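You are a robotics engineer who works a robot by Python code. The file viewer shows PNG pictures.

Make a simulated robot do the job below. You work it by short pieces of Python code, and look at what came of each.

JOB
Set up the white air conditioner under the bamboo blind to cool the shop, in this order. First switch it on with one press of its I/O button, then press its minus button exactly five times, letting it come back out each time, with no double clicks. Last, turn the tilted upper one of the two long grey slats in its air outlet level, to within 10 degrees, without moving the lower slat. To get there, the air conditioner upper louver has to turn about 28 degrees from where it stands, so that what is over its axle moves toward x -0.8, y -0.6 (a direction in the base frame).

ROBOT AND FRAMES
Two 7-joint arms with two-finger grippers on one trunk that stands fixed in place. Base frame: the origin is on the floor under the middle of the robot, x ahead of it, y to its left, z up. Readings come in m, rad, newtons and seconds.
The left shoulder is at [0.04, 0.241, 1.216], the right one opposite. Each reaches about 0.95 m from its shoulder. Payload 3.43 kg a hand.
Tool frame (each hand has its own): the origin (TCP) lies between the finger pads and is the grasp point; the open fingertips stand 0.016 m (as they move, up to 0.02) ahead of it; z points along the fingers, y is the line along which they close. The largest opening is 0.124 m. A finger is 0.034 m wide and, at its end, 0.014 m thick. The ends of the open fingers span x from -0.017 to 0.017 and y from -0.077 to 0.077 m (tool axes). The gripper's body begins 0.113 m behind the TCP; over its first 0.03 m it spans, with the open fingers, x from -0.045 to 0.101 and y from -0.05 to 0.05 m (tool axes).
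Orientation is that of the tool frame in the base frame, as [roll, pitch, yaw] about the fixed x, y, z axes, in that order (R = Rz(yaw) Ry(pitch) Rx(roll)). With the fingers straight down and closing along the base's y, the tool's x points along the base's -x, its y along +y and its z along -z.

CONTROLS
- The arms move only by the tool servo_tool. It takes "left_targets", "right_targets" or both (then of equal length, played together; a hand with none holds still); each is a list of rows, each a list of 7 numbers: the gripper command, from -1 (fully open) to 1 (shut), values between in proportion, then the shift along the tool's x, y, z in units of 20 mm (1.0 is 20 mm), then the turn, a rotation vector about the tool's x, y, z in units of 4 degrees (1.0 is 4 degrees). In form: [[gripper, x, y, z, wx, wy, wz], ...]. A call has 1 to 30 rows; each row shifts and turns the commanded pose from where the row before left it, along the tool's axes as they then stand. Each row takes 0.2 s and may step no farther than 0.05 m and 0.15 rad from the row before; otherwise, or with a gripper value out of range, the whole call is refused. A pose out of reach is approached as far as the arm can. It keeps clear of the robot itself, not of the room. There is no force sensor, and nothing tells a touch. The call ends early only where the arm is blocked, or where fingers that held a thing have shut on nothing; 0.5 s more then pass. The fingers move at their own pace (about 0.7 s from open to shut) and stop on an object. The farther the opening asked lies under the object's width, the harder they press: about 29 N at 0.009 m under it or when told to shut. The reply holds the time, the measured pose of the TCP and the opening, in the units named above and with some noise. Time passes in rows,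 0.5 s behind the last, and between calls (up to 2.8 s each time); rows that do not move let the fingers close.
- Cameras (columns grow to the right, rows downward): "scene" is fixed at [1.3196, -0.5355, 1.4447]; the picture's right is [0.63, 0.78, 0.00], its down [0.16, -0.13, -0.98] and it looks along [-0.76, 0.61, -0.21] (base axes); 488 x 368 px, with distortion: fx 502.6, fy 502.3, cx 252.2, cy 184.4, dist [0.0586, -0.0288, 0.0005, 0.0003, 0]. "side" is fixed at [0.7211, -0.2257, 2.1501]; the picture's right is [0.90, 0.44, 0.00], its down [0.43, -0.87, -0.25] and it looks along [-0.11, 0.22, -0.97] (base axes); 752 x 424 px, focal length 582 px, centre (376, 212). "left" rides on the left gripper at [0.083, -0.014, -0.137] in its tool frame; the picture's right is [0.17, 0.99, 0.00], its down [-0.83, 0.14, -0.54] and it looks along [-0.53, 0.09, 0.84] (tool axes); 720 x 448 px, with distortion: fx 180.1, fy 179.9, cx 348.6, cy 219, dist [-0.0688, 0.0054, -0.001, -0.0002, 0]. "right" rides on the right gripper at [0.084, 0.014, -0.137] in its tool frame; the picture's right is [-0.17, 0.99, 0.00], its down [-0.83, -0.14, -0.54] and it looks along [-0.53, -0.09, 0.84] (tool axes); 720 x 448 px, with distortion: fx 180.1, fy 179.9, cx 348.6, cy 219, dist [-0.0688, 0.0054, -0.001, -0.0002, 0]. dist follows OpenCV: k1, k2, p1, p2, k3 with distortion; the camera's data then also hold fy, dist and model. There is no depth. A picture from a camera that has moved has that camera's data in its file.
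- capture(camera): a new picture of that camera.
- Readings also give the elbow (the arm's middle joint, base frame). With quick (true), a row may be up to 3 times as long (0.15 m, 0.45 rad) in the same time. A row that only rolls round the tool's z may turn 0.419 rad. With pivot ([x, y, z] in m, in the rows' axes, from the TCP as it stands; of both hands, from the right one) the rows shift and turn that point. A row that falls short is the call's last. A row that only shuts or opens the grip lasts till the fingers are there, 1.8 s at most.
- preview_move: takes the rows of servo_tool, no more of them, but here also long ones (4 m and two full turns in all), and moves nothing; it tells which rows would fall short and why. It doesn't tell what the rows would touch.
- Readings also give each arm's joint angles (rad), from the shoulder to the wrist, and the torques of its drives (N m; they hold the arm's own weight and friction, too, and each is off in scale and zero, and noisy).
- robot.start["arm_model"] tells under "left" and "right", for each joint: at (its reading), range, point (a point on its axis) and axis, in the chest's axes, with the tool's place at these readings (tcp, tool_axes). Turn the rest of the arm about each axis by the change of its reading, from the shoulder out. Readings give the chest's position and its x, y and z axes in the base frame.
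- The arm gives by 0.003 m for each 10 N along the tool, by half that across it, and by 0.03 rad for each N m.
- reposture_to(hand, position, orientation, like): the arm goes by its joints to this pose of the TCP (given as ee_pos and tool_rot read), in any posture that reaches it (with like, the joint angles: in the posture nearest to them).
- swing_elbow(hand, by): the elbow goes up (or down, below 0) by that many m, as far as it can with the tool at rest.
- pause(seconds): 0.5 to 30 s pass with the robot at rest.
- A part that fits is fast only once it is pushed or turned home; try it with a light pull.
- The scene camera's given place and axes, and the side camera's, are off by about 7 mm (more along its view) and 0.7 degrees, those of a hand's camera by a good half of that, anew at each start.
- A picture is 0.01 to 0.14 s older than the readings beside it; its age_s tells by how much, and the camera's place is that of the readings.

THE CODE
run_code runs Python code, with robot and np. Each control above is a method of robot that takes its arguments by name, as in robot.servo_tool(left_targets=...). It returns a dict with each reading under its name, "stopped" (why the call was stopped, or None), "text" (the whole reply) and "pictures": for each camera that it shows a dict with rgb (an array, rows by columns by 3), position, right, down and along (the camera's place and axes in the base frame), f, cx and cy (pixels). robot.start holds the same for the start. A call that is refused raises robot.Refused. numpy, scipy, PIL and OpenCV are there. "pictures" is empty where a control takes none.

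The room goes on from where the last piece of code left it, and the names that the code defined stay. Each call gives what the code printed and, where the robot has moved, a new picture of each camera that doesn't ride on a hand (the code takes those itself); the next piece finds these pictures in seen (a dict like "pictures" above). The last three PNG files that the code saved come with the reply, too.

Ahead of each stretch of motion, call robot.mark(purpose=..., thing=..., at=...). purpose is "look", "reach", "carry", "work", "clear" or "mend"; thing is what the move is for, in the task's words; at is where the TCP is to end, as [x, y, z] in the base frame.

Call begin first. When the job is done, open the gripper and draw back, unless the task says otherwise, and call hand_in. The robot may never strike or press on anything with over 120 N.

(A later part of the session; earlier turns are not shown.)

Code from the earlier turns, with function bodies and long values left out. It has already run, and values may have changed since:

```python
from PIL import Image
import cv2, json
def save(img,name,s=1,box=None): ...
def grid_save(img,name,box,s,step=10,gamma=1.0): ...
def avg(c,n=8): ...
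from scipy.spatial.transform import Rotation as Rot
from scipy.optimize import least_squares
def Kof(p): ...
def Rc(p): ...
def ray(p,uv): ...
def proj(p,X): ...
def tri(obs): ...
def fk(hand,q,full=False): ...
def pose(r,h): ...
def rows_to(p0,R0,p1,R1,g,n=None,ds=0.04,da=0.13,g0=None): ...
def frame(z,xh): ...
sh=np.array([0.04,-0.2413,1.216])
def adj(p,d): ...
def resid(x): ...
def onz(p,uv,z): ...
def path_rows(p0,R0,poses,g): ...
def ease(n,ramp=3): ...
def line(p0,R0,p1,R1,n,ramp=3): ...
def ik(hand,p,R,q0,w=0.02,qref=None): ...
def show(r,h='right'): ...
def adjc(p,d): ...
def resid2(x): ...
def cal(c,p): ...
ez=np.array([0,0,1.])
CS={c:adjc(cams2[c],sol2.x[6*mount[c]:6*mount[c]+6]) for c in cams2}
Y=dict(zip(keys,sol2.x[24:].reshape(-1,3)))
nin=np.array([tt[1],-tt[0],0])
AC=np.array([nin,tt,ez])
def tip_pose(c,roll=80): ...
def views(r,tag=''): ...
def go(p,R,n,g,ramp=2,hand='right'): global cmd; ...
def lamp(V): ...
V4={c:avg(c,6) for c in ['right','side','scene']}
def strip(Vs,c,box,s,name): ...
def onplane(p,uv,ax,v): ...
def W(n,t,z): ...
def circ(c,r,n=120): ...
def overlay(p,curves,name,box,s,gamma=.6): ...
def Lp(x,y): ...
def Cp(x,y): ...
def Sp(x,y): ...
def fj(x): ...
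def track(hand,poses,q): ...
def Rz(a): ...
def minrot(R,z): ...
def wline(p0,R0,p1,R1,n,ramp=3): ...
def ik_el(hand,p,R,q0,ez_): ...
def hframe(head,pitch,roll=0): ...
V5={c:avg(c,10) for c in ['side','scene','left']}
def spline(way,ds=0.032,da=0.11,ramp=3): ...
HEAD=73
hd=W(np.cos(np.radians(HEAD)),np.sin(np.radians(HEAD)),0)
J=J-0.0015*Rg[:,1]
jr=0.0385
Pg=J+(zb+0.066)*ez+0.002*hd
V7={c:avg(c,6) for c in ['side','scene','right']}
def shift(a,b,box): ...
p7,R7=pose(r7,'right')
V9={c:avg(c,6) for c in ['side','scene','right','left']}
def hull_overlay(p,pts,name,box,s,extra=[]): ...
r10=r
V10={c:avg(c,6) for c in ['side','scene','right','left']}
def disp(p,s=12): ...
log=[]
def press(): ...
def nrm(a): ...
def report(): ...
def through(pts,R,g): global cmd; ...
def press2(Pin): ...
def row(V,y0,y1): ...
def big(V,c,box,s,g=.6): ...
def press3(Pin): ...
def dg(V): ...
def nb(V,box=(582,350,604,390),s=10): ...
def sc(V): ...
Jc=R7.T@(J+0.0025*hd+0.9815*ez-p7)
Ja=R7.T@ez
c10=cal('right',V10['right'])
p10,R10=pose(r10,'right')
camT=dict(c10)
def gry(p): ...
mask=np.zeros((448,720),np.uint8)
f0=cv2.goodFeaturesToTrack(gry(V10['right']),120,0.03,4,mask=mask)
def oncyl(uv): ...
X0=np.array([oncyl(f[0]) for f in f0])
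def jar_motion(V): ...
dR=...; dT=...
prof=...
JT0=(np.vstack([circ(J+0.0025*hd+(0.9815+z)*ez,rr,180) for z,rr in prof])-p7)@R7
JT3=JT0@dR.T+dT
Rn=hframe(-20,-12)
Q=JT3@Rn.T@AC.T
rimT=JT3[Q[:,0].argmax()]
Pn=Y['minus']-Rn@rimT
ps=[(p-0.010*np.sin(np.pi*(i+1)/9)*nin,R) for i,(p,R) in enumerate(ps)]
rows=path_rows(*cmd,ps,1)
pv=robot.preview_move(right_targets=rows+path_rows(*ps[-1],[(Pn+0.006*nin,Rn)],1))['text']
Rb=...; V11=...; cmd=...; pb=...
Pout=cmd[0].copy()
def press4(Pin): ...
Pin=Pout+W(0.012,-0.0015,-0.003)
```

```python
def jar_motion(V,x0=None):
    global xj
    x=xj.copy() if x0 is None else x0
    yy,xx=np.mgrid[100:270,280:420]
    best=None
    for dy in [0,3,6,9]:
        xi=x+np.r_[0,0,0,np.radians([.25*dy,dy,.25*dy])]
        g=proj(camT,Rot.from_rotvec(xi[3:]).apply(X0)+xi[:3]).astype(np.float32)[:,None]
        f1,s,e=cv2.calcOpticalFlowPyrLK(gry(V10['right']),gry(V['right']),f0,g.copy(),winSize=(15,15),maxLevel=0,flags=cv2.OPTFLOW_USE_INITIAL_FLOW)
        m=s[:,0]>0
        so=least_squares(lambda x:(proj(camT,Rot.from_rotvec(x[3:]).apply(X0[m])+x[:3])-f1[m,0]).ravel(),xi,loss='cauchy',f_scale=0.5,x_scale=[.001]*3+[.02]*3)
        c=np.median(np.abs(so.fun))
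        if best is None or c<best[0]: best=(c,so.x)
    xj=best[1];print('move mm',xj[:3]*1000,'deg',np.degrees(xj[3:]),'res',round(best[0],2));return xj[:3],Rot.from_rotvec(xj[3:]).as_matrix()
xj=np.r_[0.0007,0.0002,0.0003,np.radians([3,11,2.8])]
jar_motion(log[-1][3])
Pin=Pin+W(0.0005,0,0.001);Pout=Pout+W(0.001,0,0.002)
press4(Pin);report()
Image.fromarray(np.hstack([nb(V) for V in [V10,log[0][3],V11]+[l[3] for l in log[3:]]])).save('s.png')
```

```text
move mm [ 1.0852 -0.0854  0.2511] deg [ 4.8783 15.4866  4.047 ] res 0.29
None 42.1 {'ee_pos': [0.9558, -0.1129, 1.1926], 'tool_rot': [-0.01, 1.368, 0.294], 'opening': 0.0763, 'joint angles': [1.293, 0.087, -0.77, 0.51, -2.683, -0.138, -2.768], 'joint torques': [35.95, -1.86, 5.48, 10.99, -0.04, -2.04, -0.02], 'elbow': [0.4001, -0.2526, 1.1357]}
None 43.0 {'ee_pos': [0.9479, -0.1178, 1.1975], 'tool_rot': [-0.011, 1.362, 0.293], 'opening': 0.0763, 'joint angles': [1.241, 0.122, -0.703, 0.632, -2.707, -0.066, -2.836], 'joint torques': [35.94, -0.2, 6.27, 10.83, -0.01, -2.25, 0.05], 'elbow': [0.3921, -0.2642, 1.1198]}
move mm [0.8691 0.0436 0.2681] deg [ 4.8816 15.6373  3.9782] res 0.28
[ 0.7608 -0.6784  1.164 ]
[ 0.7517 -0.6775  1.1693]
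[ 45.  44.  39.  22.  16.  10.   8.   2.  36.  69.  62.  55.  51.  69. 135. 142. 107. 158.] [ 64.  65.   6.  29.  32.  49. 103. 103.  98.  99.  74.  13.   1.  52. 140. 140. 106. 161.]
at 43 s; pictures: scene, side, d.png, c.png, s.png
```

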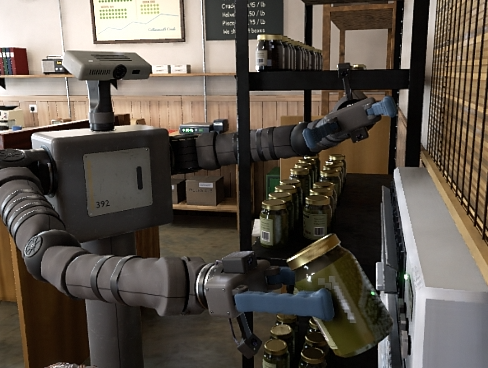

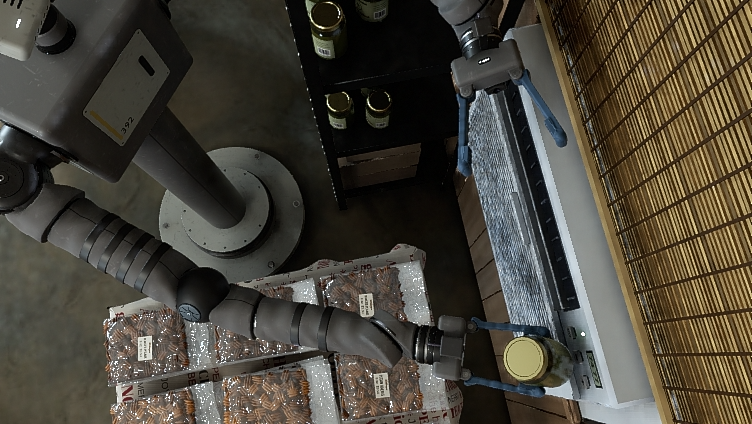

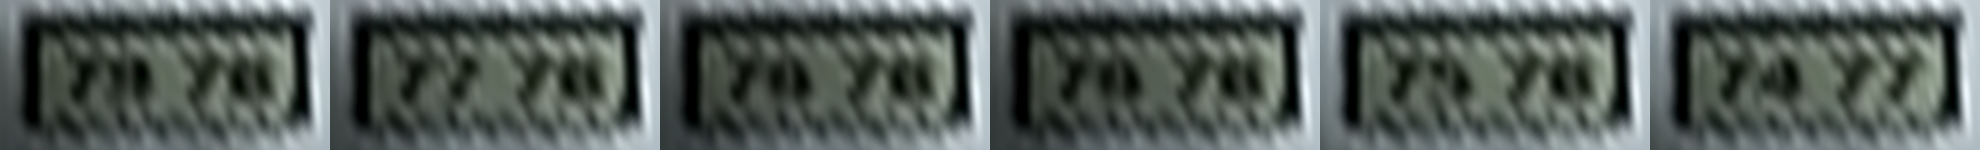

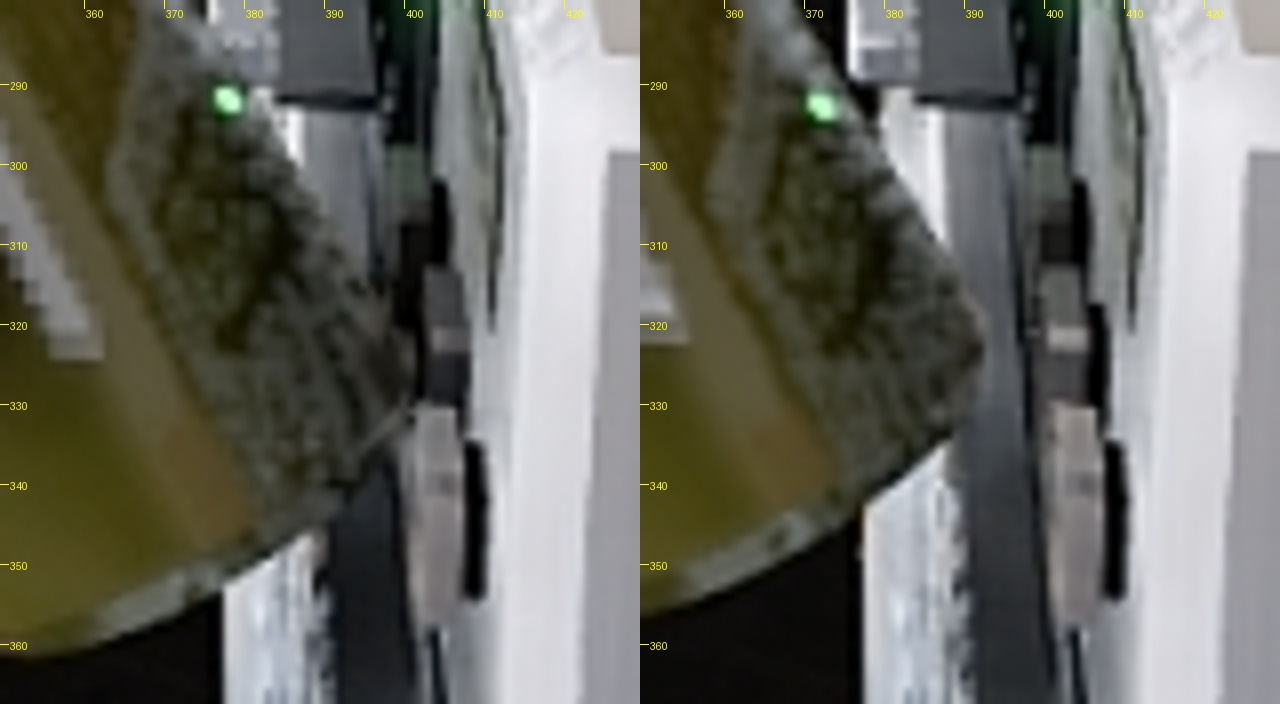

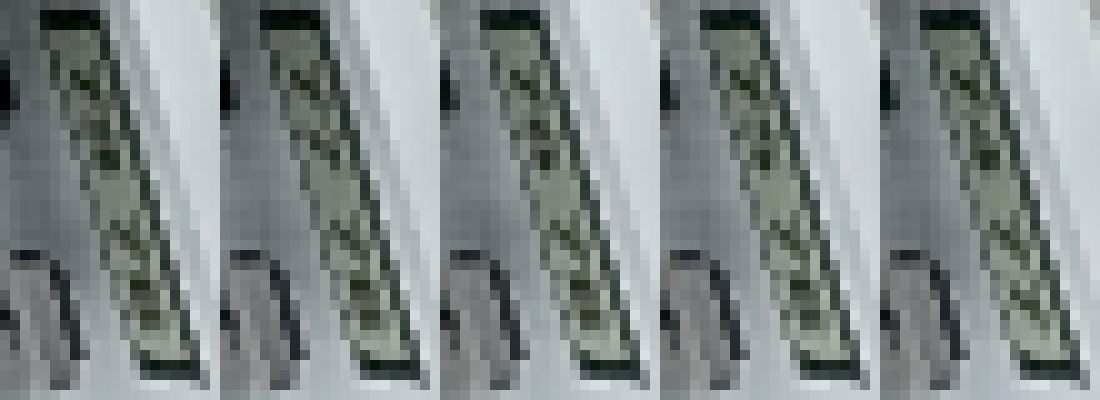

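```python
from PIL import ImageFont,ImageDraw
font=ImageFont.load_default(size=100)
GL={}
for d in '0123456789':
    im=Image.new('L',(200,200));ImageDraw.Draw(im).text((100,100),d,font=font,fill=255,anchor='mm');GL[d]=cv2.GaussianBlur(np.array(im,np.float32)/255,(0,0),1.5)
ss=8;bx=(584,354,600,374)
gx,gy=np.meshgrid(bx[0]-.5+(np.arange((bx[2]-bx[0])*ss)+.5)/ss,bx[1]-.5+(np.arange((bx[3]-bx[1])*ss)+.5)/ss)
pl4=np.float32([[-0.665,1.229],[-0.731,1.229],[-0.731,1.191],[-0.665,1.191]])
H=cv2.getPerspectiveTransform(proj(CS['S'],[W(0.7638,*v) for v in pl4]).astype(np.float32),((pl4-[-0.69,1.21])*-1000).astype(np.float32))
uv=cv2.perspectiveTransform(np.dstack([gx,gy]),H)
uvp=uv.reshape(20,ss,16,ss,2).mean((1,3))
msk=(abs(uvp[...,1])<7.5)&(uvp[...,0]>-13)&(uvp[...,0]<8)
def model(x,d):
    o=0
    for ch,u0 in [('7',x[0]-x[4]),(d,x[0])]:
        o=o+__import__('scipy.ndimage',fromlist=['x']).map_coordinates(GL[ch],[100+(uv[...,1]-x[1])*x[3],100+(uv[...,0]-u0)*x[2]],order=1)
    o=o.reshape(20,ss,16,ss).mean((1,3));return o+x[5]*(o-cv2.GaussianBlur(o,(0,0),1))
def res_d(x,d,V):
    a=V['side']['rgb'].astype(float).mean(2)[bx[1]:bx[3],bx[0]:bx[2]][msk];m=model(x,d)[msk];u,v=uvp[msk].T
    Am=np.c_[np.ones_like(u),u,v,v*v,m,m*u];return (Am@np.linalg.lstsq(Am,a,rcond=None)[0]-a)/a.mean()
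best=min((least_squares(lambda x:np.r_[res_d(x,'8',V4),res_d(x,'8',V9),res_d(x,'7',log[0][3])],[u0,v0,6,6,9,.5]) for u0 in(0,2,4) for v0 in(-1,1)),key=lambda s:s.cost)
print(best.x,best.cost)
def read(V): return sorted((round(float(np.sqrt(np.mean(res_d(best.x,d,V)**2))),3),d) for d in GL)[:3]
for V in [V10]+[l[3] for l in log]: print(read(V))
```

```text
[ 0.551   0.8319  5.6144  5.7871  9.0315 -0.2154] 2.0863174307927013
[(0.211, '8'), (0.218, '3'), (0.251, '9')]
[(0.148, '7'), (0.2, '2'), (0.243, '1')]
[(0.21, '4'), (0.228, '5'), (0.229, '8')]
[(0.214, '4'), (0.23, '5'), (0.232, '6')]
[(0.204, '5'), (0.218, '3'), (0.241, '8')]
[(0.177, '4'), (0.282, '1'), (0.287, '3')]
at 43 s; pictures: none, as the robot has not moved
```

```python
Pin=Pin+W(0.0003,0,0)
press4(Pin);report();print(read(log[-1][3]))
```

```text
None 44.0 {'ee_pos': [0.9549, -0.1137, 1.1952], 'tool_rot': [-0.015, 1.368, 0.289], 'opening': 0.0757, 'joint angles': [1.302, 0.084, -0.78, 0.489, -2.672, -0.152, -2.761], 'joint torques': [35.12, -2.44, 4.59, 10.94, 0.05, -1.84, 0.11], 'elbow': [0.3993, -0.2509, 1.1411]}
None 44.9 {'ee_pos': [0.9473, -0.1177, 1.1957], 'tool_rot': [-0.009, 1.364, 0.295], 'opening': 0.0757, 'joint angles': [1.236, 0.122, -0.696, 0.641, -2.702, -0.061, -2.848], 'joint torques': [35.23, -0.12, 6.85, 11.5, -0.08, -2.34, -0.06], 'elbow': [0.3929, -0.2686, 1.1199]}
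move mm [ 0.893  -0.0684  0.1828] deg [ 5.0382 15.6134  4.1201] res 0.28
[ 0.7596 -0.6785  1.1666]
[ 0.7512 -0.677   1.1674]
[ 38.  46.  54.  41.  18.   9.  11.   2.  38.  58.  53.  48.  43.  62. 131. 137. 104. 154.] [ 65.  66.   6.  30.  32.  50. 106. 106. 106. 106.  78.  14.   1.  52. 141. 141. 108. 161.]
[(0.17, '3'), (0.229, '2'), (0.267, '8')]
at 45 s; pictures: scene, side, c.png, s.png
```

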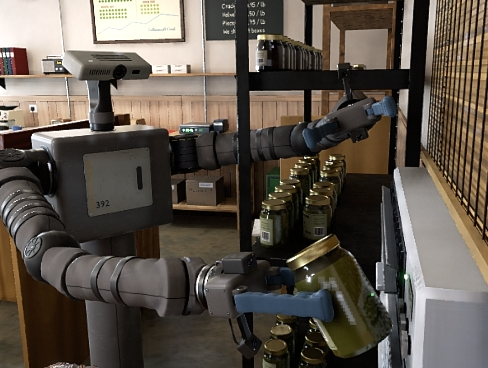

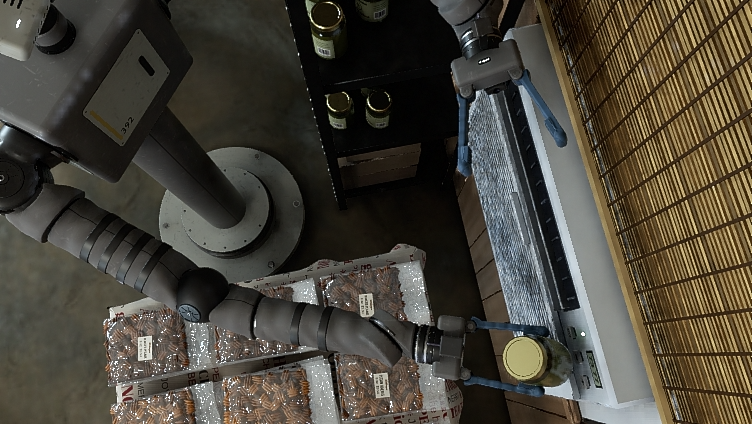

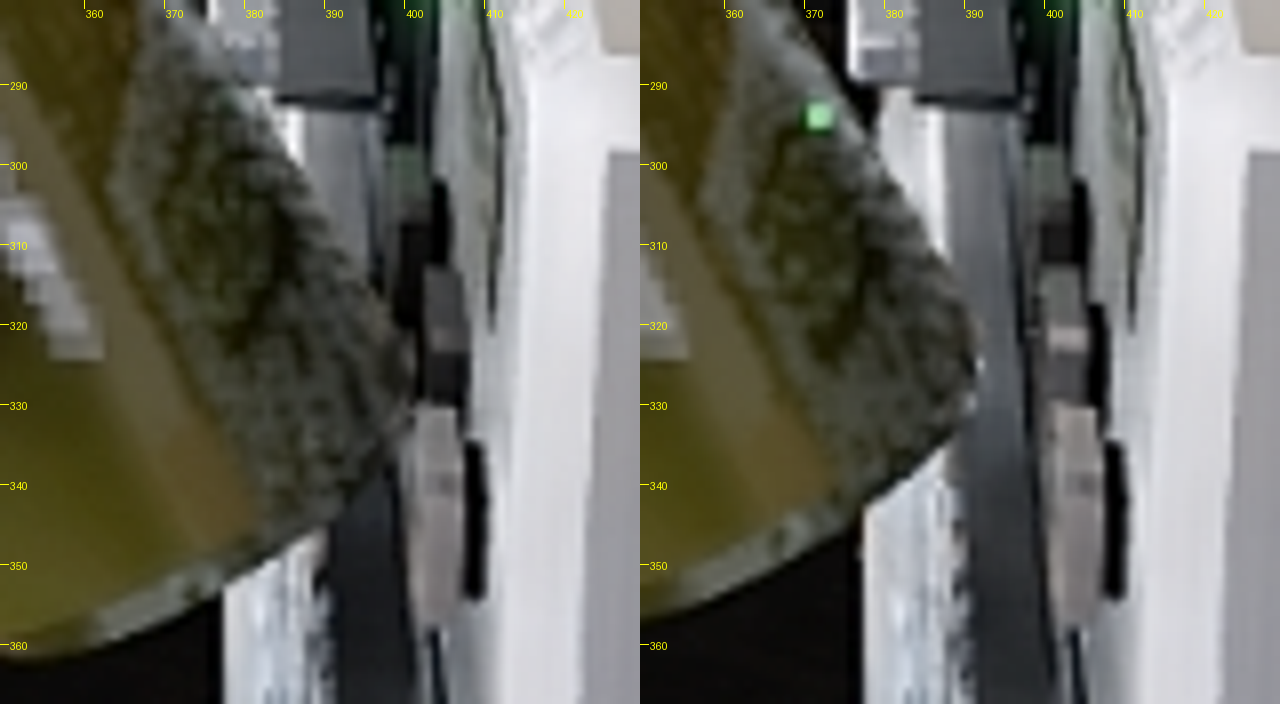

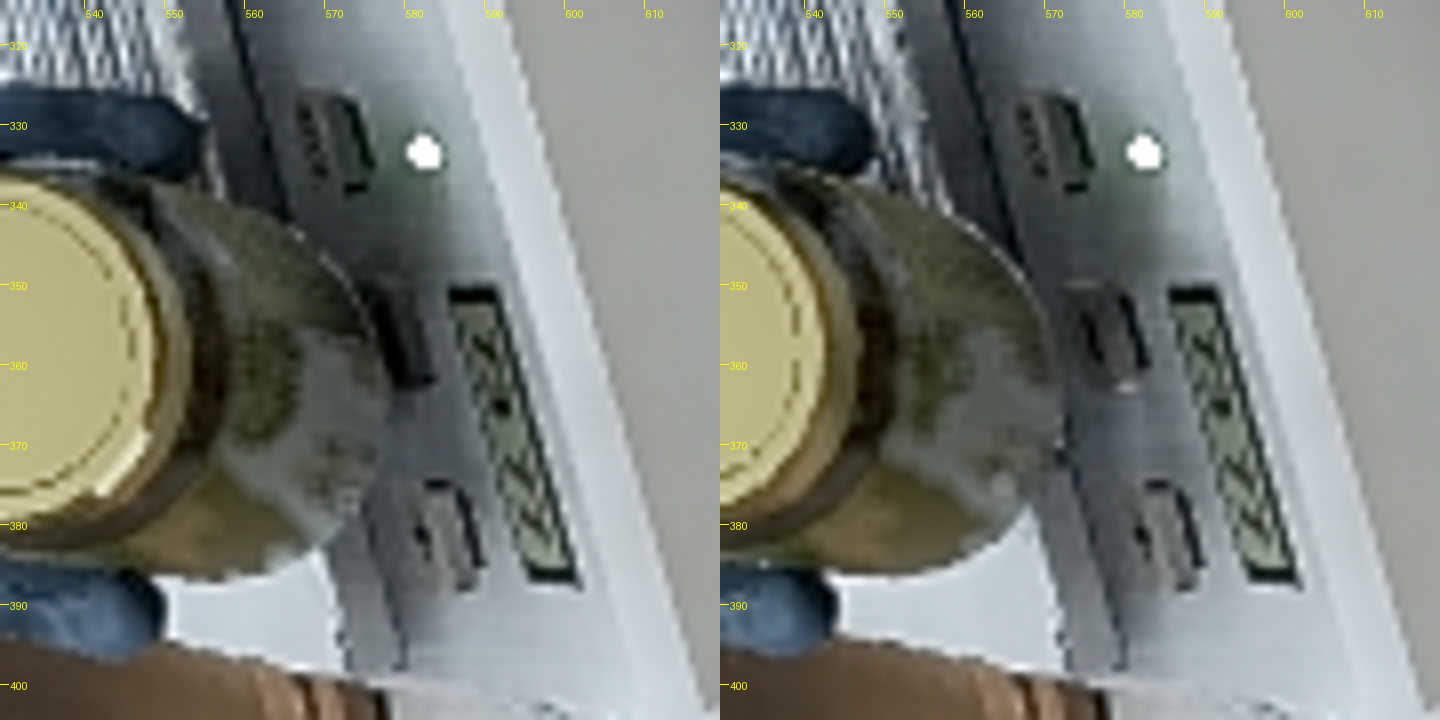

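```python
dT,dR=xj[:3],Rot.from_rotvec(xj[3:]+np.radians([0.1,0.4,0.1])).as_matrix()
def place_pose(dT,dR):
    R=R7@dR.T
    z=AC@R[:,2];R=Rz(HEAD+1-np.degrees(np.arctan2(z[1],z[0])))@R
    return (p7+R7@Jc)-R@(dR@Jc+dT),R
Pq,Rq=place_pose(dT,dR);print(AC@Pq,AC@Pg,(AC@Rq).round(3),'jar yaw',np.degrees(Rot.from_matrix(Rq@dR@R7.T).as_rotvec()))
JT4=JT0@dR.T+dT
Wa=(W(0.625,-0.575,1.185),hframe(2,6))
psA=spline([cmd,(W(0.655,-0.635,1.193),hframe(-11,-5)),Wa],0.033,0.11,2)
Ph=Pq+0.012*ez-0.006*hd
psB=spline([Wa,(W(0.57,-0.34,1.125),hframe(38,17)),(Pq-0.15*hd+0.032*ez+0.012*nin,Rz(-7)@Rq),(Pq-0.05*hd+0.02*ez,Rq),(Ph,Rq)],0.036,0.11)
print(len(psA),len(psB))
qr=np.array(log[-1][2]['right_joint angles']);ps=psA+psB
for (p,R),(q,e1,e2) in zip(ps,track('right',ps,qr)):
    k=(p+JT4@R.T)@AC.T;pts=fk('right',q,True)[2]
    print((AC@p).round(3),'jar',k.min(0).round(3),k.max(0).round(3),'el',(AC@pts[3]).round(2),'wr',(AC@pts[5]).round(2),q.round(2))
print(robot.preview_move(right_targets=path_rows(*cmd,ps[::2]+[(Pq,Rq)],1))['text'])
print(proj(camT,(np.array([Y[k] for k in ['d_nb','d_fb','d_nt','d_ft']])-Wa[0])@Wa[1]))
```

```text
[0.5738 0.0471 1.0486] [0.5741 0.0482 1.048 ] [[-0.085 -0.963  0.255]
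 [-0.37   0.268  0.889]
 [-0.925 -0.019 -0.379]] jar yaw [ 0.     -0.     -5.1521]
7 21
[ 0.674 -0.664  1.196] jar [ 0.618 -0.713  1.121] [ 0.742 -0.623  1.261] el [ 0.14 -0.46  1.11] wr [ 0.45 -0.59  1.15] [ 1.22  0.17 -0.75  0.72 -2.68 -0.01 -2.83]
[ 0.666 -0.653  1.195] jar [ 0.612 -0.699  1.12 ] [ 0.733 -0.613  1.26 ] el [ 0.12 -0.48  1.12] wr [ 0.43 -0.59  1.16] [ 1.23  0.25 -0.87  0.83 -2.62  0.05 -2.78]
[ 0.655 -0.635  1.193] jar [ 0.602 -0.678  1.118] [ 0.72  -0.596  1.258] el [ 0.09 -0.51  1.13] wr [ 0.42 -0.59  1.17] [ 1.29  0.36 -1.08  0.96 -2.48  0.08 -2.72]
[ 0.645 -0.616  1.191] jar [ 0.593 -0.656  1.116] [ 0.707 -0.577  1.255] el [ 0.07 -0.53  1.17] wr [ 0.4  -0.59  1.18] [ 1.4   0.46 -1.32  1.05 -2.32  0.07 -2.65]
[ 0.635 -0.596  1.188] jar [ 0.586 -0.634  1.113] [ 0.694 -0.557  1.252] el [ 0.06 -0.54  1.21] wr [ 0.39 -0.59  1.2 ] [ 1.56  0.51 -1.62  1.12 -2.19 -0.01 -2.5 ]
[ 0.628 -0.582  1.186] jar [ 0.582 -0.621  1.112] [ 0.686 -0.542  1.249] el [ 0.06 -0.54  1.25] wr [ 0.38 -0.58  1.21] [ 1.68  0.52 -1.82  1.15 -2.14 -0.08 -2.37]
[ 0.625 -0.575  1.185] jar [ 0.579 -0.614  1.111] [ 0.681 -0.535  1.248] el [ 0.05 -0.54  1.26] wr [ 0.38 -0.58  1.21] [ 1.74  0.51 -1.91  1.17 -2.13 -0.12 -2.29]
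[ 0.623 -0.567  1.183] jar [ 0.578 -0.606  1.109] [ 0.679 -0.526  1.246] el [ 0.05 -0.54  1.27] wr [ 0.38 -0.58  1.21] [ 1.75  0.51 -1.94  1.19 -2.13 -0.14 -2.27]
[ 0.619 -0.55   1.178] jar [ 0.574 -0.589  1.105] [ 0.674 -0.509  1.241] el [ 0.05 -0.54  1.27] wr [ 0.38 -0.57  1.21] [ 1.78  0.51 -1.99  1.22 -2.13 -0.18 -2.23]
[ 0.613 -0.525  1.172] jar [ 0.569 -0.564  1.098] [ 0.667 -0.483  1.234] el [ 0.05 -0.54  1.29] wr [ 0.37 -0.57  1.21] [ 1.82  0.51 -2.06  1.26 -2.14 -0.24 -2.16]
[ 0.605 -0.492  1.163] jar [ 0.563 -0.531  1.09 ] [ 0.657 -0.449  1.224] el [ 0.05 -0.53  1.3 ] wr [ 0.37 -0.55  1.21] [ 1.87  0.49 -2.13  1.31 -2.16 -0.31 -2.08]
[ 0.597 -0.458  1.154] jar [ 0.557 -0.497  1.082] [ 0.647 -0.414  1.215] el [ 0.06 -0.53  1.31] wr [ 0.37 -0.54  1.2 ] [ 1.91  0.47 -2.19  1.35 -2.18 -0.38 -2.01]
[ 0.589 -0.424  1.145] jar [ 0.55  -0.464  1.074] [ 0.637 -0.38   1.206] el [ 0.06 -0.52  1.32] wr [ 0.37 -0.53  1.2 ] [ 1.93  0.45 -2.24  1.38 -2.21 -0.45 -1.95]
[ 0.581 -0.391  1.137] jar [ 0.542 -0.43   1.066] [ 0.628 -0.346  1.196] el [ 0.07 -0.52  1.33] wr [ 0.38 -0.51  1.2 ] [ 1.95  0.42 -2.27  1.4  -2.23 -0.51 -1.91]
[ 0.574 -0.357  1.129] jar [ 0.535 -0.396  1.059] [ 0.618 -0.313  1.188] el [ 0.08 -0.51  1.33] wr [ 0.38 -0.49  1.2 ] [ 1.97  0.38 -2.29  1.43 -2.24 -0.56 -1.87]
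[ 0.566 -0.322  1.121] jar [ 0.528 -0.361  1.051] [ 0.609 -0.279  1.179] el [ 0.09 -0.5   1.33] wr [ 0.39 -0.47  1.2 ] [ 1.97  0.35 -2.3   1.45 -2.26 -0.6  -1.85]
[ 0.559 -0.288  1.113] jar [ 0.521 -0.327  1.044] [ 0.6   -0.245  1.171] el [ 0.1  -0.49  1.34] wr [ 0.39 -0.45  1.19] [ 1.98  0.31 -2.3   1.46 -2.28 -0.63 -1.84]
[ 0.552 -0.253  1.106] jar [ 0.514 -0.292  1.038] [ 0.593 -0.211  1.163] el [ 0.11 -0.48  1.34] wr [ 0.4  -0.43  1.19] [ 1.98  0.27 -2.3   1.47 -2.29 -0.66 -1.83]
[ 0.547 -0.219  1.1  ] jar [ 0.509 -0.257  1.031] [ 0.587 -0.177  1.156] el [ 0.12 -0.47  1.34] wr [ 0.41 -0.4   1.19] [ 1.97  0.22 -2.29  1.48 -2.3  -0.68 -1.82]
[ 0.543 -0.184  1.093] jar [ 0.505 -0.221  1.026] [ 0.582 -0.143  1.149] el [ 0.14 -0.45  1.34] wr [ 0.42 -0.38  1.18] [ 1.97  0.17 -2.28  1.47 -2.31 -0.7  -1.82]
[ 0.541 -0.149  1.088] jar [ 0.503 -0.186  1.02 ] [ 0.58  -0.108  1.143] el [ 0.15 -0.44  1.34] wr [ 0.43 -0.35  1.18] [ 1.96  0.11 -2.27  1.45 -2.32 -0.72 -1.81]
[ 0.541 -0.114  1.083] jar [ 0.503 -0.151  1.016] [ 0.58  -0.074  1.138] el [ 0.17 -0.42  1.33] wr [ 0.45 -0.32  1.18] [ 1.95  0.04 -2.26  1.42 -2.33 -0.75 -1.79]
[ 0.544 -0.078  1.079] jar [ 0.506 -0.116  1.011] [ 0.583 -0.038  1.134] el [ 0.19 -0.4   1.33] wr [ 0.46 -0.29  1.17] [ 1.93 -0.04 -2.24  1.36 -2.33 -0.79 -1.76]
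[ 0.549 -0.043  1.075] jar [ 0.511 -0.08   1.007] [ 0.588 -0.003  1.13 ] el [ 0.2  -0.37  1.32] wr [ 0.48 -0.26  1.17] [ 1.91 -0.12 -2.24  1.29 -2.33 -0.82 -1.73]
[ 0.557 -0.009  1.07 ] jar [ 0.519 -0.046  1.003] [0.596 0.031 1.125] el [ 0.22 -0.35  1.31] wr [ 0.49 -0.23  1.16] [ 1.89 -0.2  -2.23  1.21 -2.34 -0.84 -1.7 ]
[0.564 0.016 1.066] jar [ 0.526 -0.021  0.998] [0.603 0.056 1.121] el [ 0.23 -0.33  1.3 ] wr [ 0.5  -0.2   1.16] [ 1.87 -0.27 -2.22  1.16 -2.33 -0.83 -1.69]
[0.569 0.033 1.062] jar [ 0.531 -0.004  0.995] [0.608 0.073 1.118] el [ 0.23 -0.31  1.29] wr [ 0.51 -0.18  1.16] [ 1.86 -0.31 -2.22  1.12 -2.33 -0.82 -1.68]
[0.572 0.041 1.061] jar [0.534 0.004 0.993] [0.611 0.081 1.116] el [ 0.23 -0.31  1.29] wr [ 0.51 -0.18  1.15] [ 1.85 -0.33 -2.22  1.1  -2.33 -0.82 -1.67]
every row is in reach
[[258.4587 197.594 ]
 [291.5261 192.253 ]
 [264.5814 213.1263]
 [296.8587 208.324 ]]
at 45 s; pictures: scene, side
```

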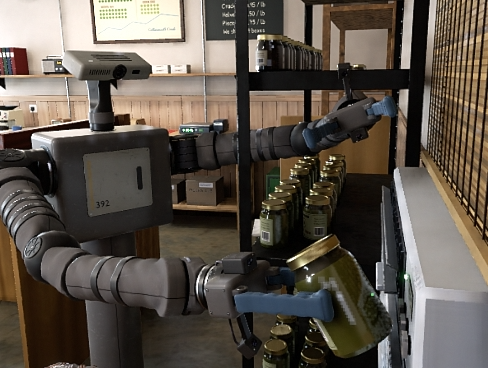

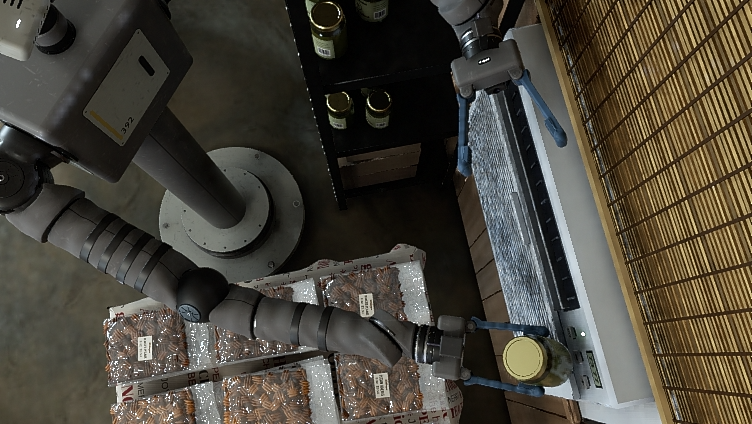

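```python
Wa=(W(0.615,-0.535,1.178),hframe(8,8))
print(proj(camT,(np.array([Y[k] for k in ['d_nb','d_fb','d_nt','d_ft']])-Wa[0])@Wa[1]))
psA=spline([cmd,(W(0.655,-0.635,1.193),hframe(-11,-5)),Wa],0.033,0.11,2)
rows=path_rows(*cmd,psA,1);pv=robot.preview_move(right_targets=rows)['text'];print(pv)
if pv.startswith('every'):
    robot.mark(purpose='carry',thing='sealed jar, back to its place on the shelf',at=Pq.tolist())
    r=robot.servo_tool(right_targets=rows);cmd=Wa;show(r);r12=r
    V12={c:avg(c,10) for c in ['scene','side','right']};jar_motion(V12)
    save(V12['right']['rgb'][::-1,::-1].copy(),'r.png',2)
    save(V12['right']['rgb'][160:230,220:310][::-1,::-1].copy(),'d.png',10)
```

```text
[[227.5089 211.6436]
 [260.7754 205.3609]
 [234.4706 226.847 ]
 [266.9976 220.8922]]
every row is in reach
None 47.1 {'ee_pos': [0.8139, -0.0496, 1.176], 'tool_rot': [-3.103, 1.43, -2.309], 'opening': 0.0757, 'joint angles': [1.827, 0.503, -2.054, 1.248, -2.096, -0.213, -2.21], 'joint torques': [32.22, -0.77, 14.44, -4.8, 0.22, -1.5, 0.08], 'elbow': [0.3654, -0.395, 1.2866]}
move mm [0.7603 0.104  0.1424] deg [ 4.7546 15.5272  3.9652] res 0.28
at 47 s; pictures: scene, side, r.png, d.png
```

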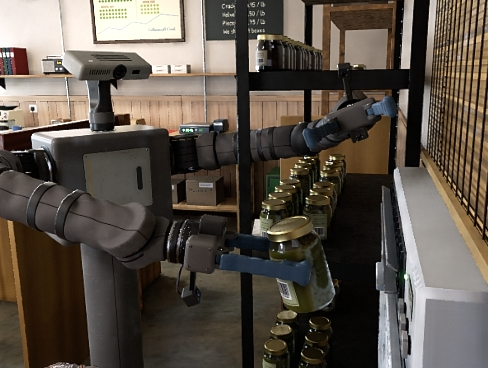

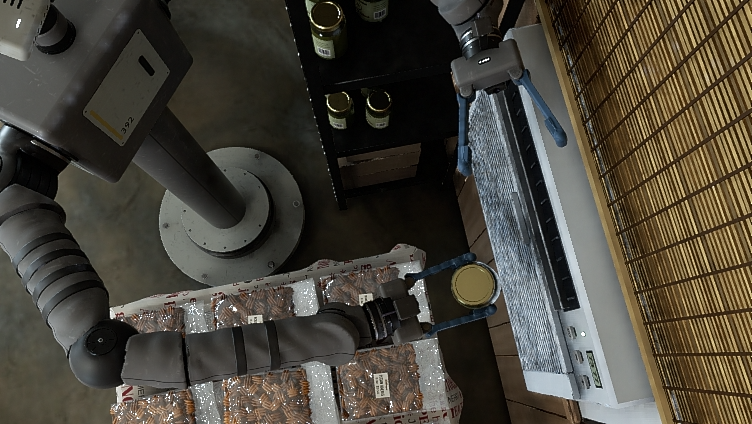

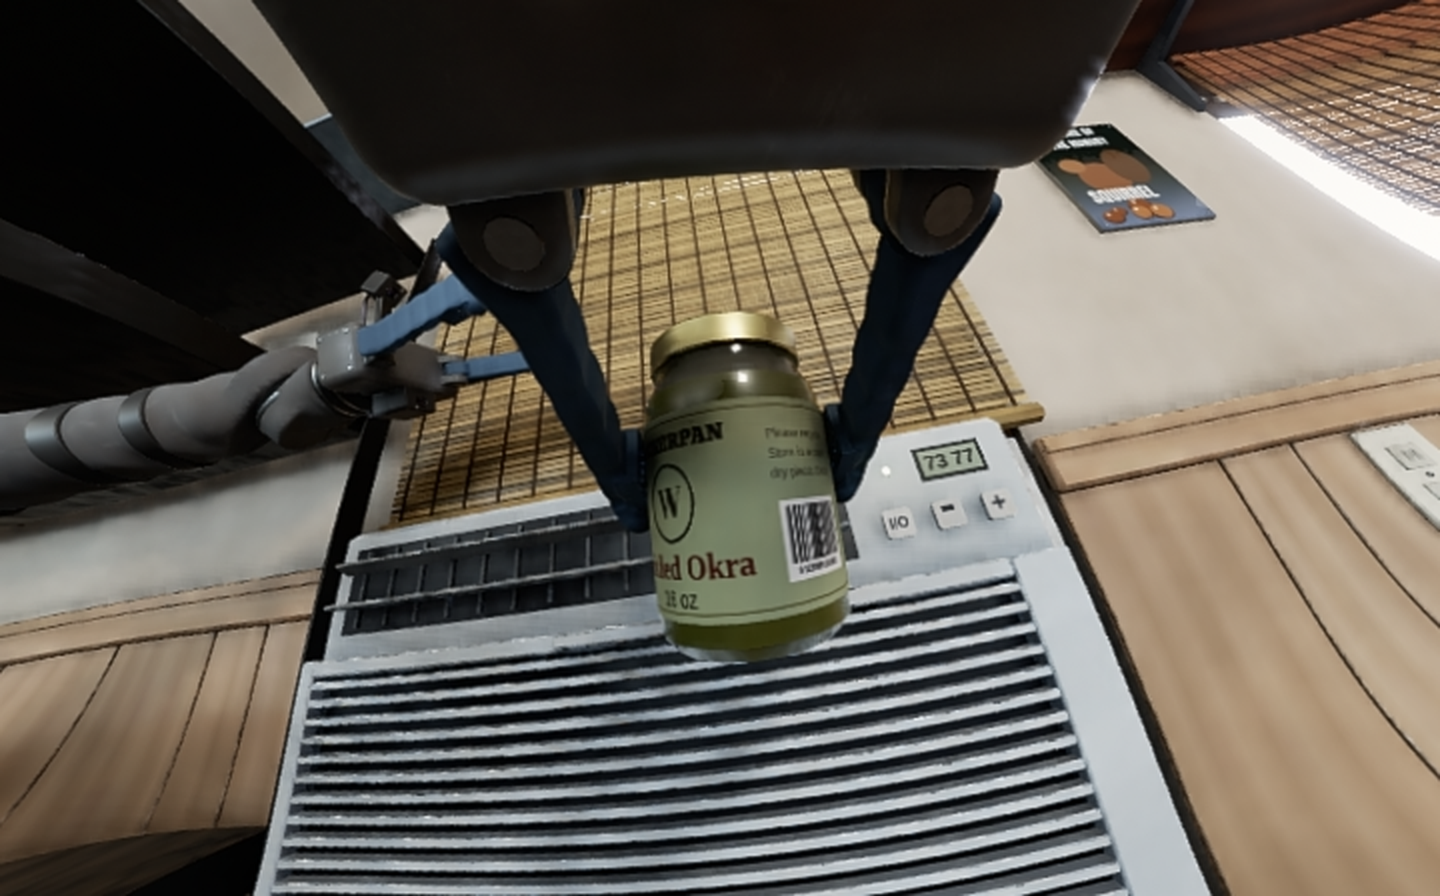

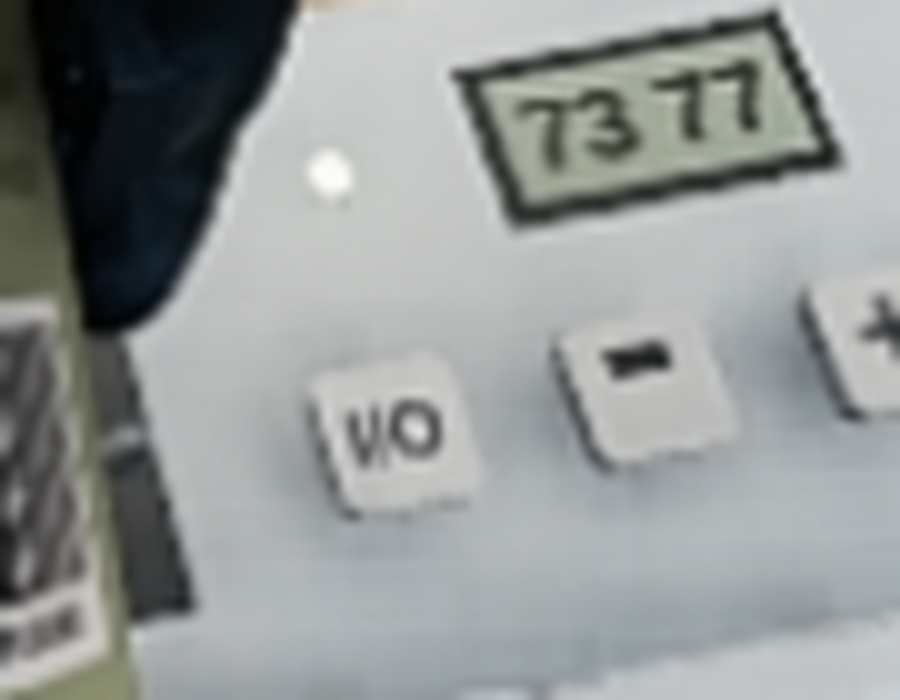

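```python
psB=spline([Wa,(W(0.57,-0.34,1.125),hframe(38,17)),(Pq-0.15*hd+0.034*ez+0.012*nin,Rz(-7)@Rq),(Pq-0.05*hd+0.021*ez+0.004*nin,Rq),(Ph,Rq)],0.036,0.11)
rows=path_rows(*cmd,psB,1);pv=robot.preview_move(right_targets=rows+path_rows(Ph,Rq,[(Pq,Rq)],1))['text'];print(pv)
if pv.startswith('every'):
    robot.mark(purpose='carry',thing='sealed jar, back to its place on the shelf',at=Pq.tolist())
    r=robot.servo_tool(right_targets=rows);cmd=(Ph,Rq);show(r);r13=r
    V13={c:avg(c,8) for c in ['scene','side','right']};jar_motion(V13)
    pb,Rb=pose(r,'right');print(AC@(pb-Ph),Rot.from_matrix(Rq@Rb.T).as_rotvec(),(pb+JT4@Rb.T)[:,2].min())
    strip([V7,V13],'scene',(250,180,350,280),7,'c.png');strip([V7,V13],'side',(300,0,420,100),6,'s.png')
    save(V13['right']['rgb'][::-1,::-1].copy(),'r.png',2)
```

```text
every row is in reach
None 52.4 {'ee_pos': [0.4307, 0.382, 1.0618], 'tool_rot': [-3.089, 1.179, -1.139], 'opening': 0.0757, 'joint angles': [1.841, -0.325, -2.206, 1.089, -2.374, -0.815, -1.648], 'joint torques': [25.18, 6.19, 11.75, -6.18, 1.47, -0.15, 0.03], 'elbow': [0.3734, -0.1015, 1.292]}
move mm [0.6566 0.2198 0.2751] deg [ 4.7272 15.5532  3.7783] res 0.27
[0.0022 0.0002 0.0012] [ 0.0016  0.0021 -0.0015] 0.9946115040203657
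at 52 s; pictures: scene, side, c.png, s.png, r.png
```

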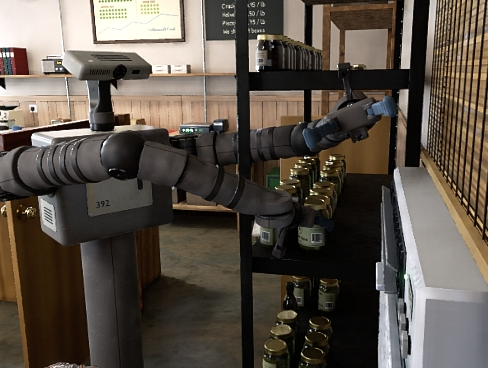

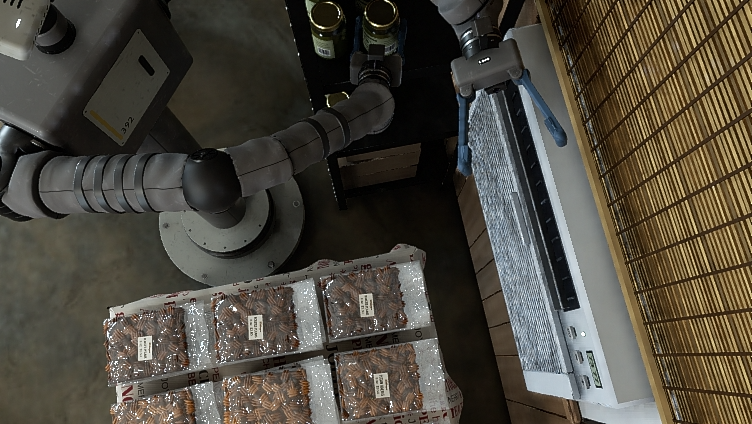

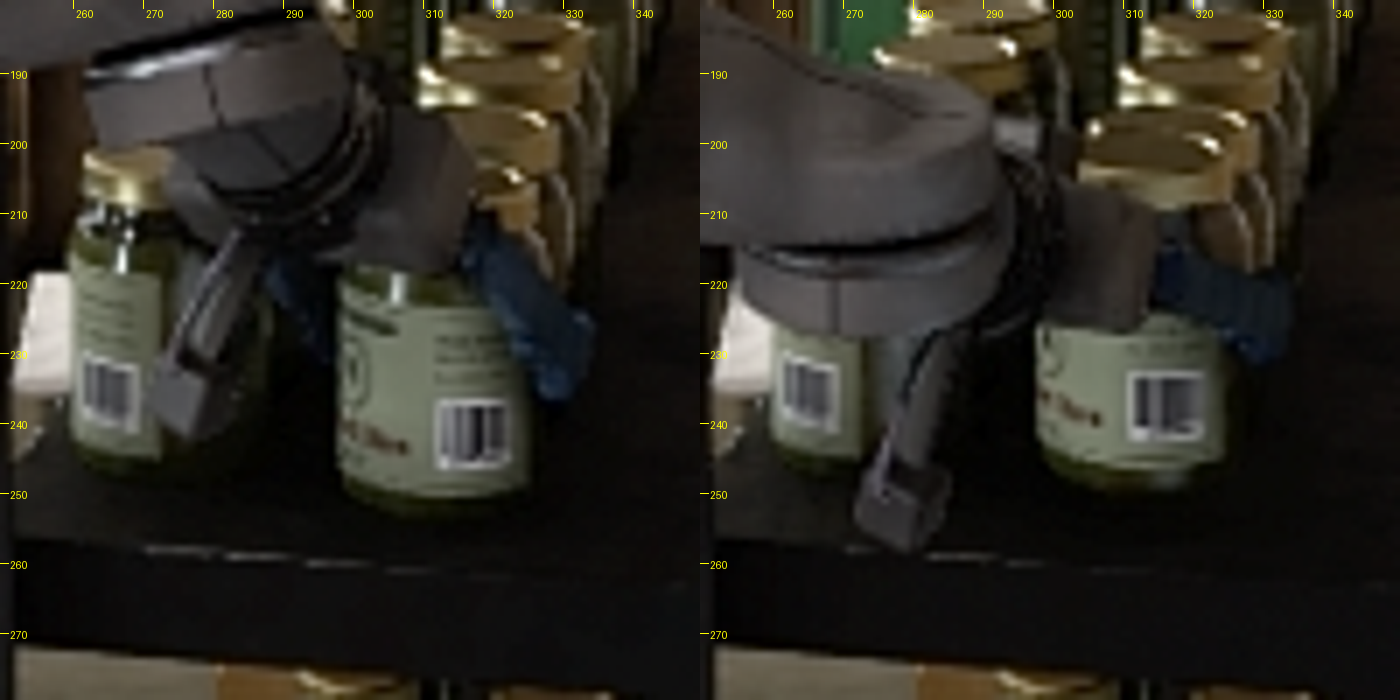

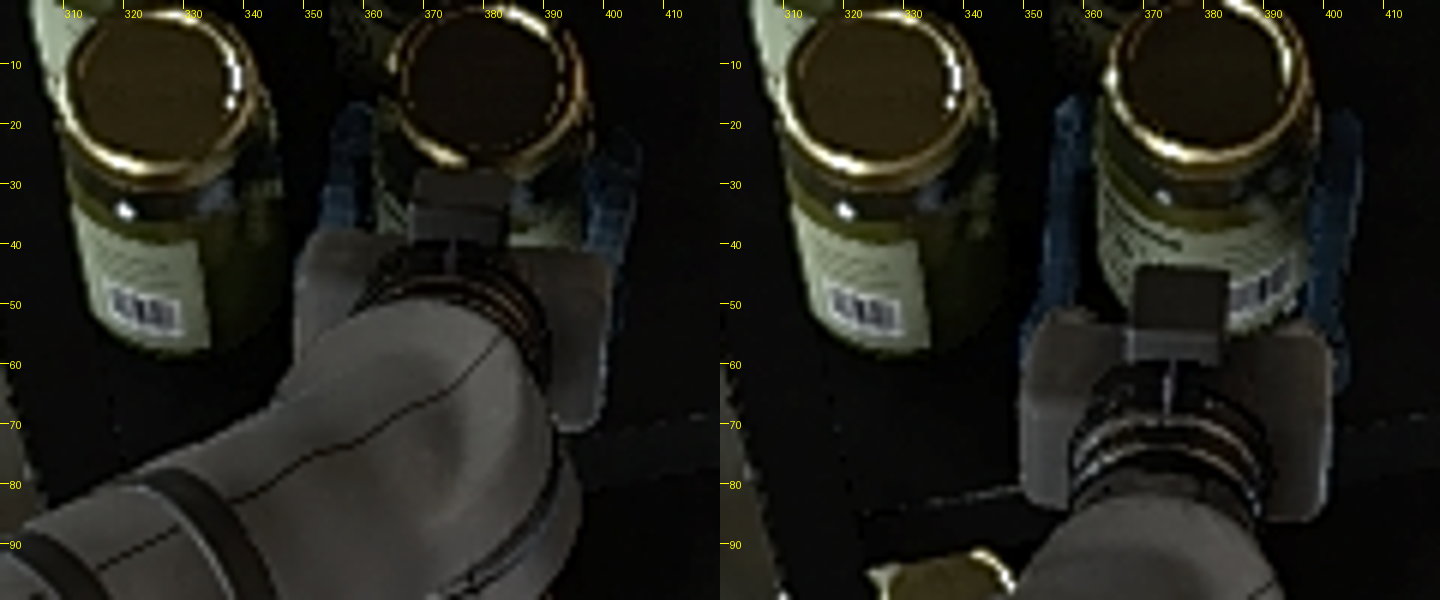

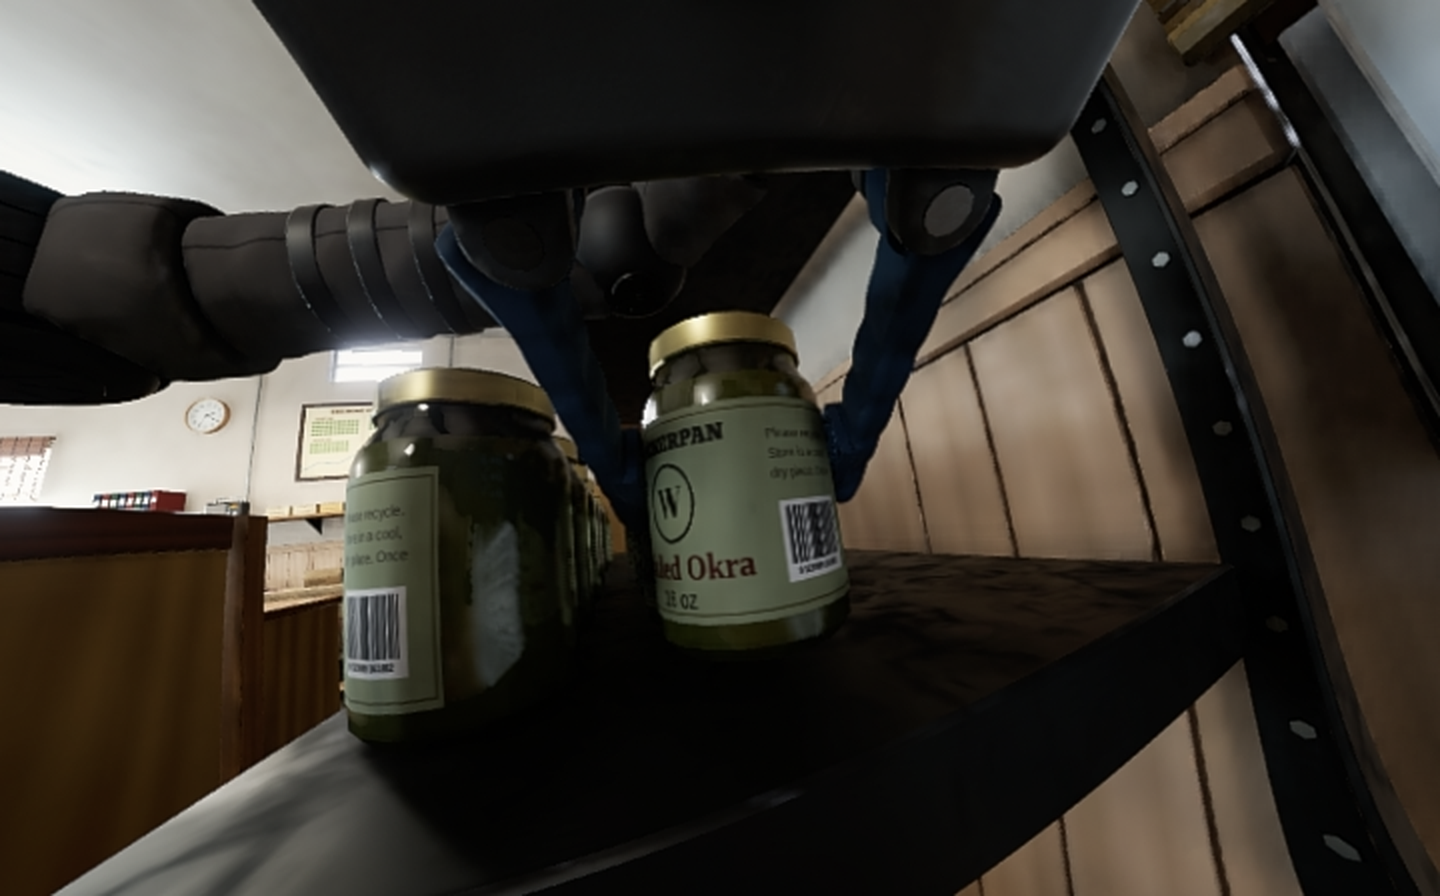

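```python
Pd=Pq+W(-0.0005,-0.001,-0.0015)
r=go(Pd,Rq,4,1,1);r14=r
V14={c:avg(c,6) for c in ['scene','right']};print(AC@pose(r,'right')[0],shift(V5['scene'],V14['scene'],(309,235,324,251)));jar_motion(V14)
s=shift(V5['scene'],V14['scene'],(309,235,324,251))
if s[1]>-0.7:
    robot.mark(purpose='clear',thing='sealed jar',at=(Pd-0.15*hd+0.03*ez).tolist())
    r=robot.servo_tool(right_targets=[[-0.51,0,0,0,0,0,0]]);show(r)
V15={c:avg(c,6) for c in ['scene','side','right']};r15=r
strip([V5,V15],'scene',(250,180,350,280),7,'c.png');strip([V5,V15],'side',(300,0,420,100),6,'s.png')
save(V15['right']['rgb'][::-1,::-1].copy(),'r.png',2)
```

```text
None 53.4 {'ee_pos': [0.4279, 0.385, 1.0476], 'tool_rot': [-3.089, 1.176, -1.14], 'opening': 0.0757, 'joint angles': [1.815, -0.337, -2.211, 1.077, -2.377, -0.806, -1.663], 'joint torques': [23.53, 4.18, 9.79, -5.43, 1.0, -0.17, 0.06], 'elbow': [0.3731, -0.0974, 1.2797]}
[0.5738 0.0457 1.0476] [-2.0581 -0.1852]
move mm [0.6693 0.2067 0.2397] deg [ 4.7645 15.5669  3.791 ] res 0.28
None 54.1 {'ee_pos': [0.4266, 0.3858, 1.0474], 'tool_rot': [-3.099, 1.184, -1.148], 'opening': 0.0936, 'joint angles': [1.808, -0.335, -2.21, 1.077, -2.375, -0.806, -1.669], 'joint torques': [21.5, 4.54, 8.55, -4.46, 0.55, 0.04, -0.01], 'elbow': [0.3757, -0.0971, 1.2796]}
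at 54 s; pictures: scene, side, c.png, s.png, r.png
```

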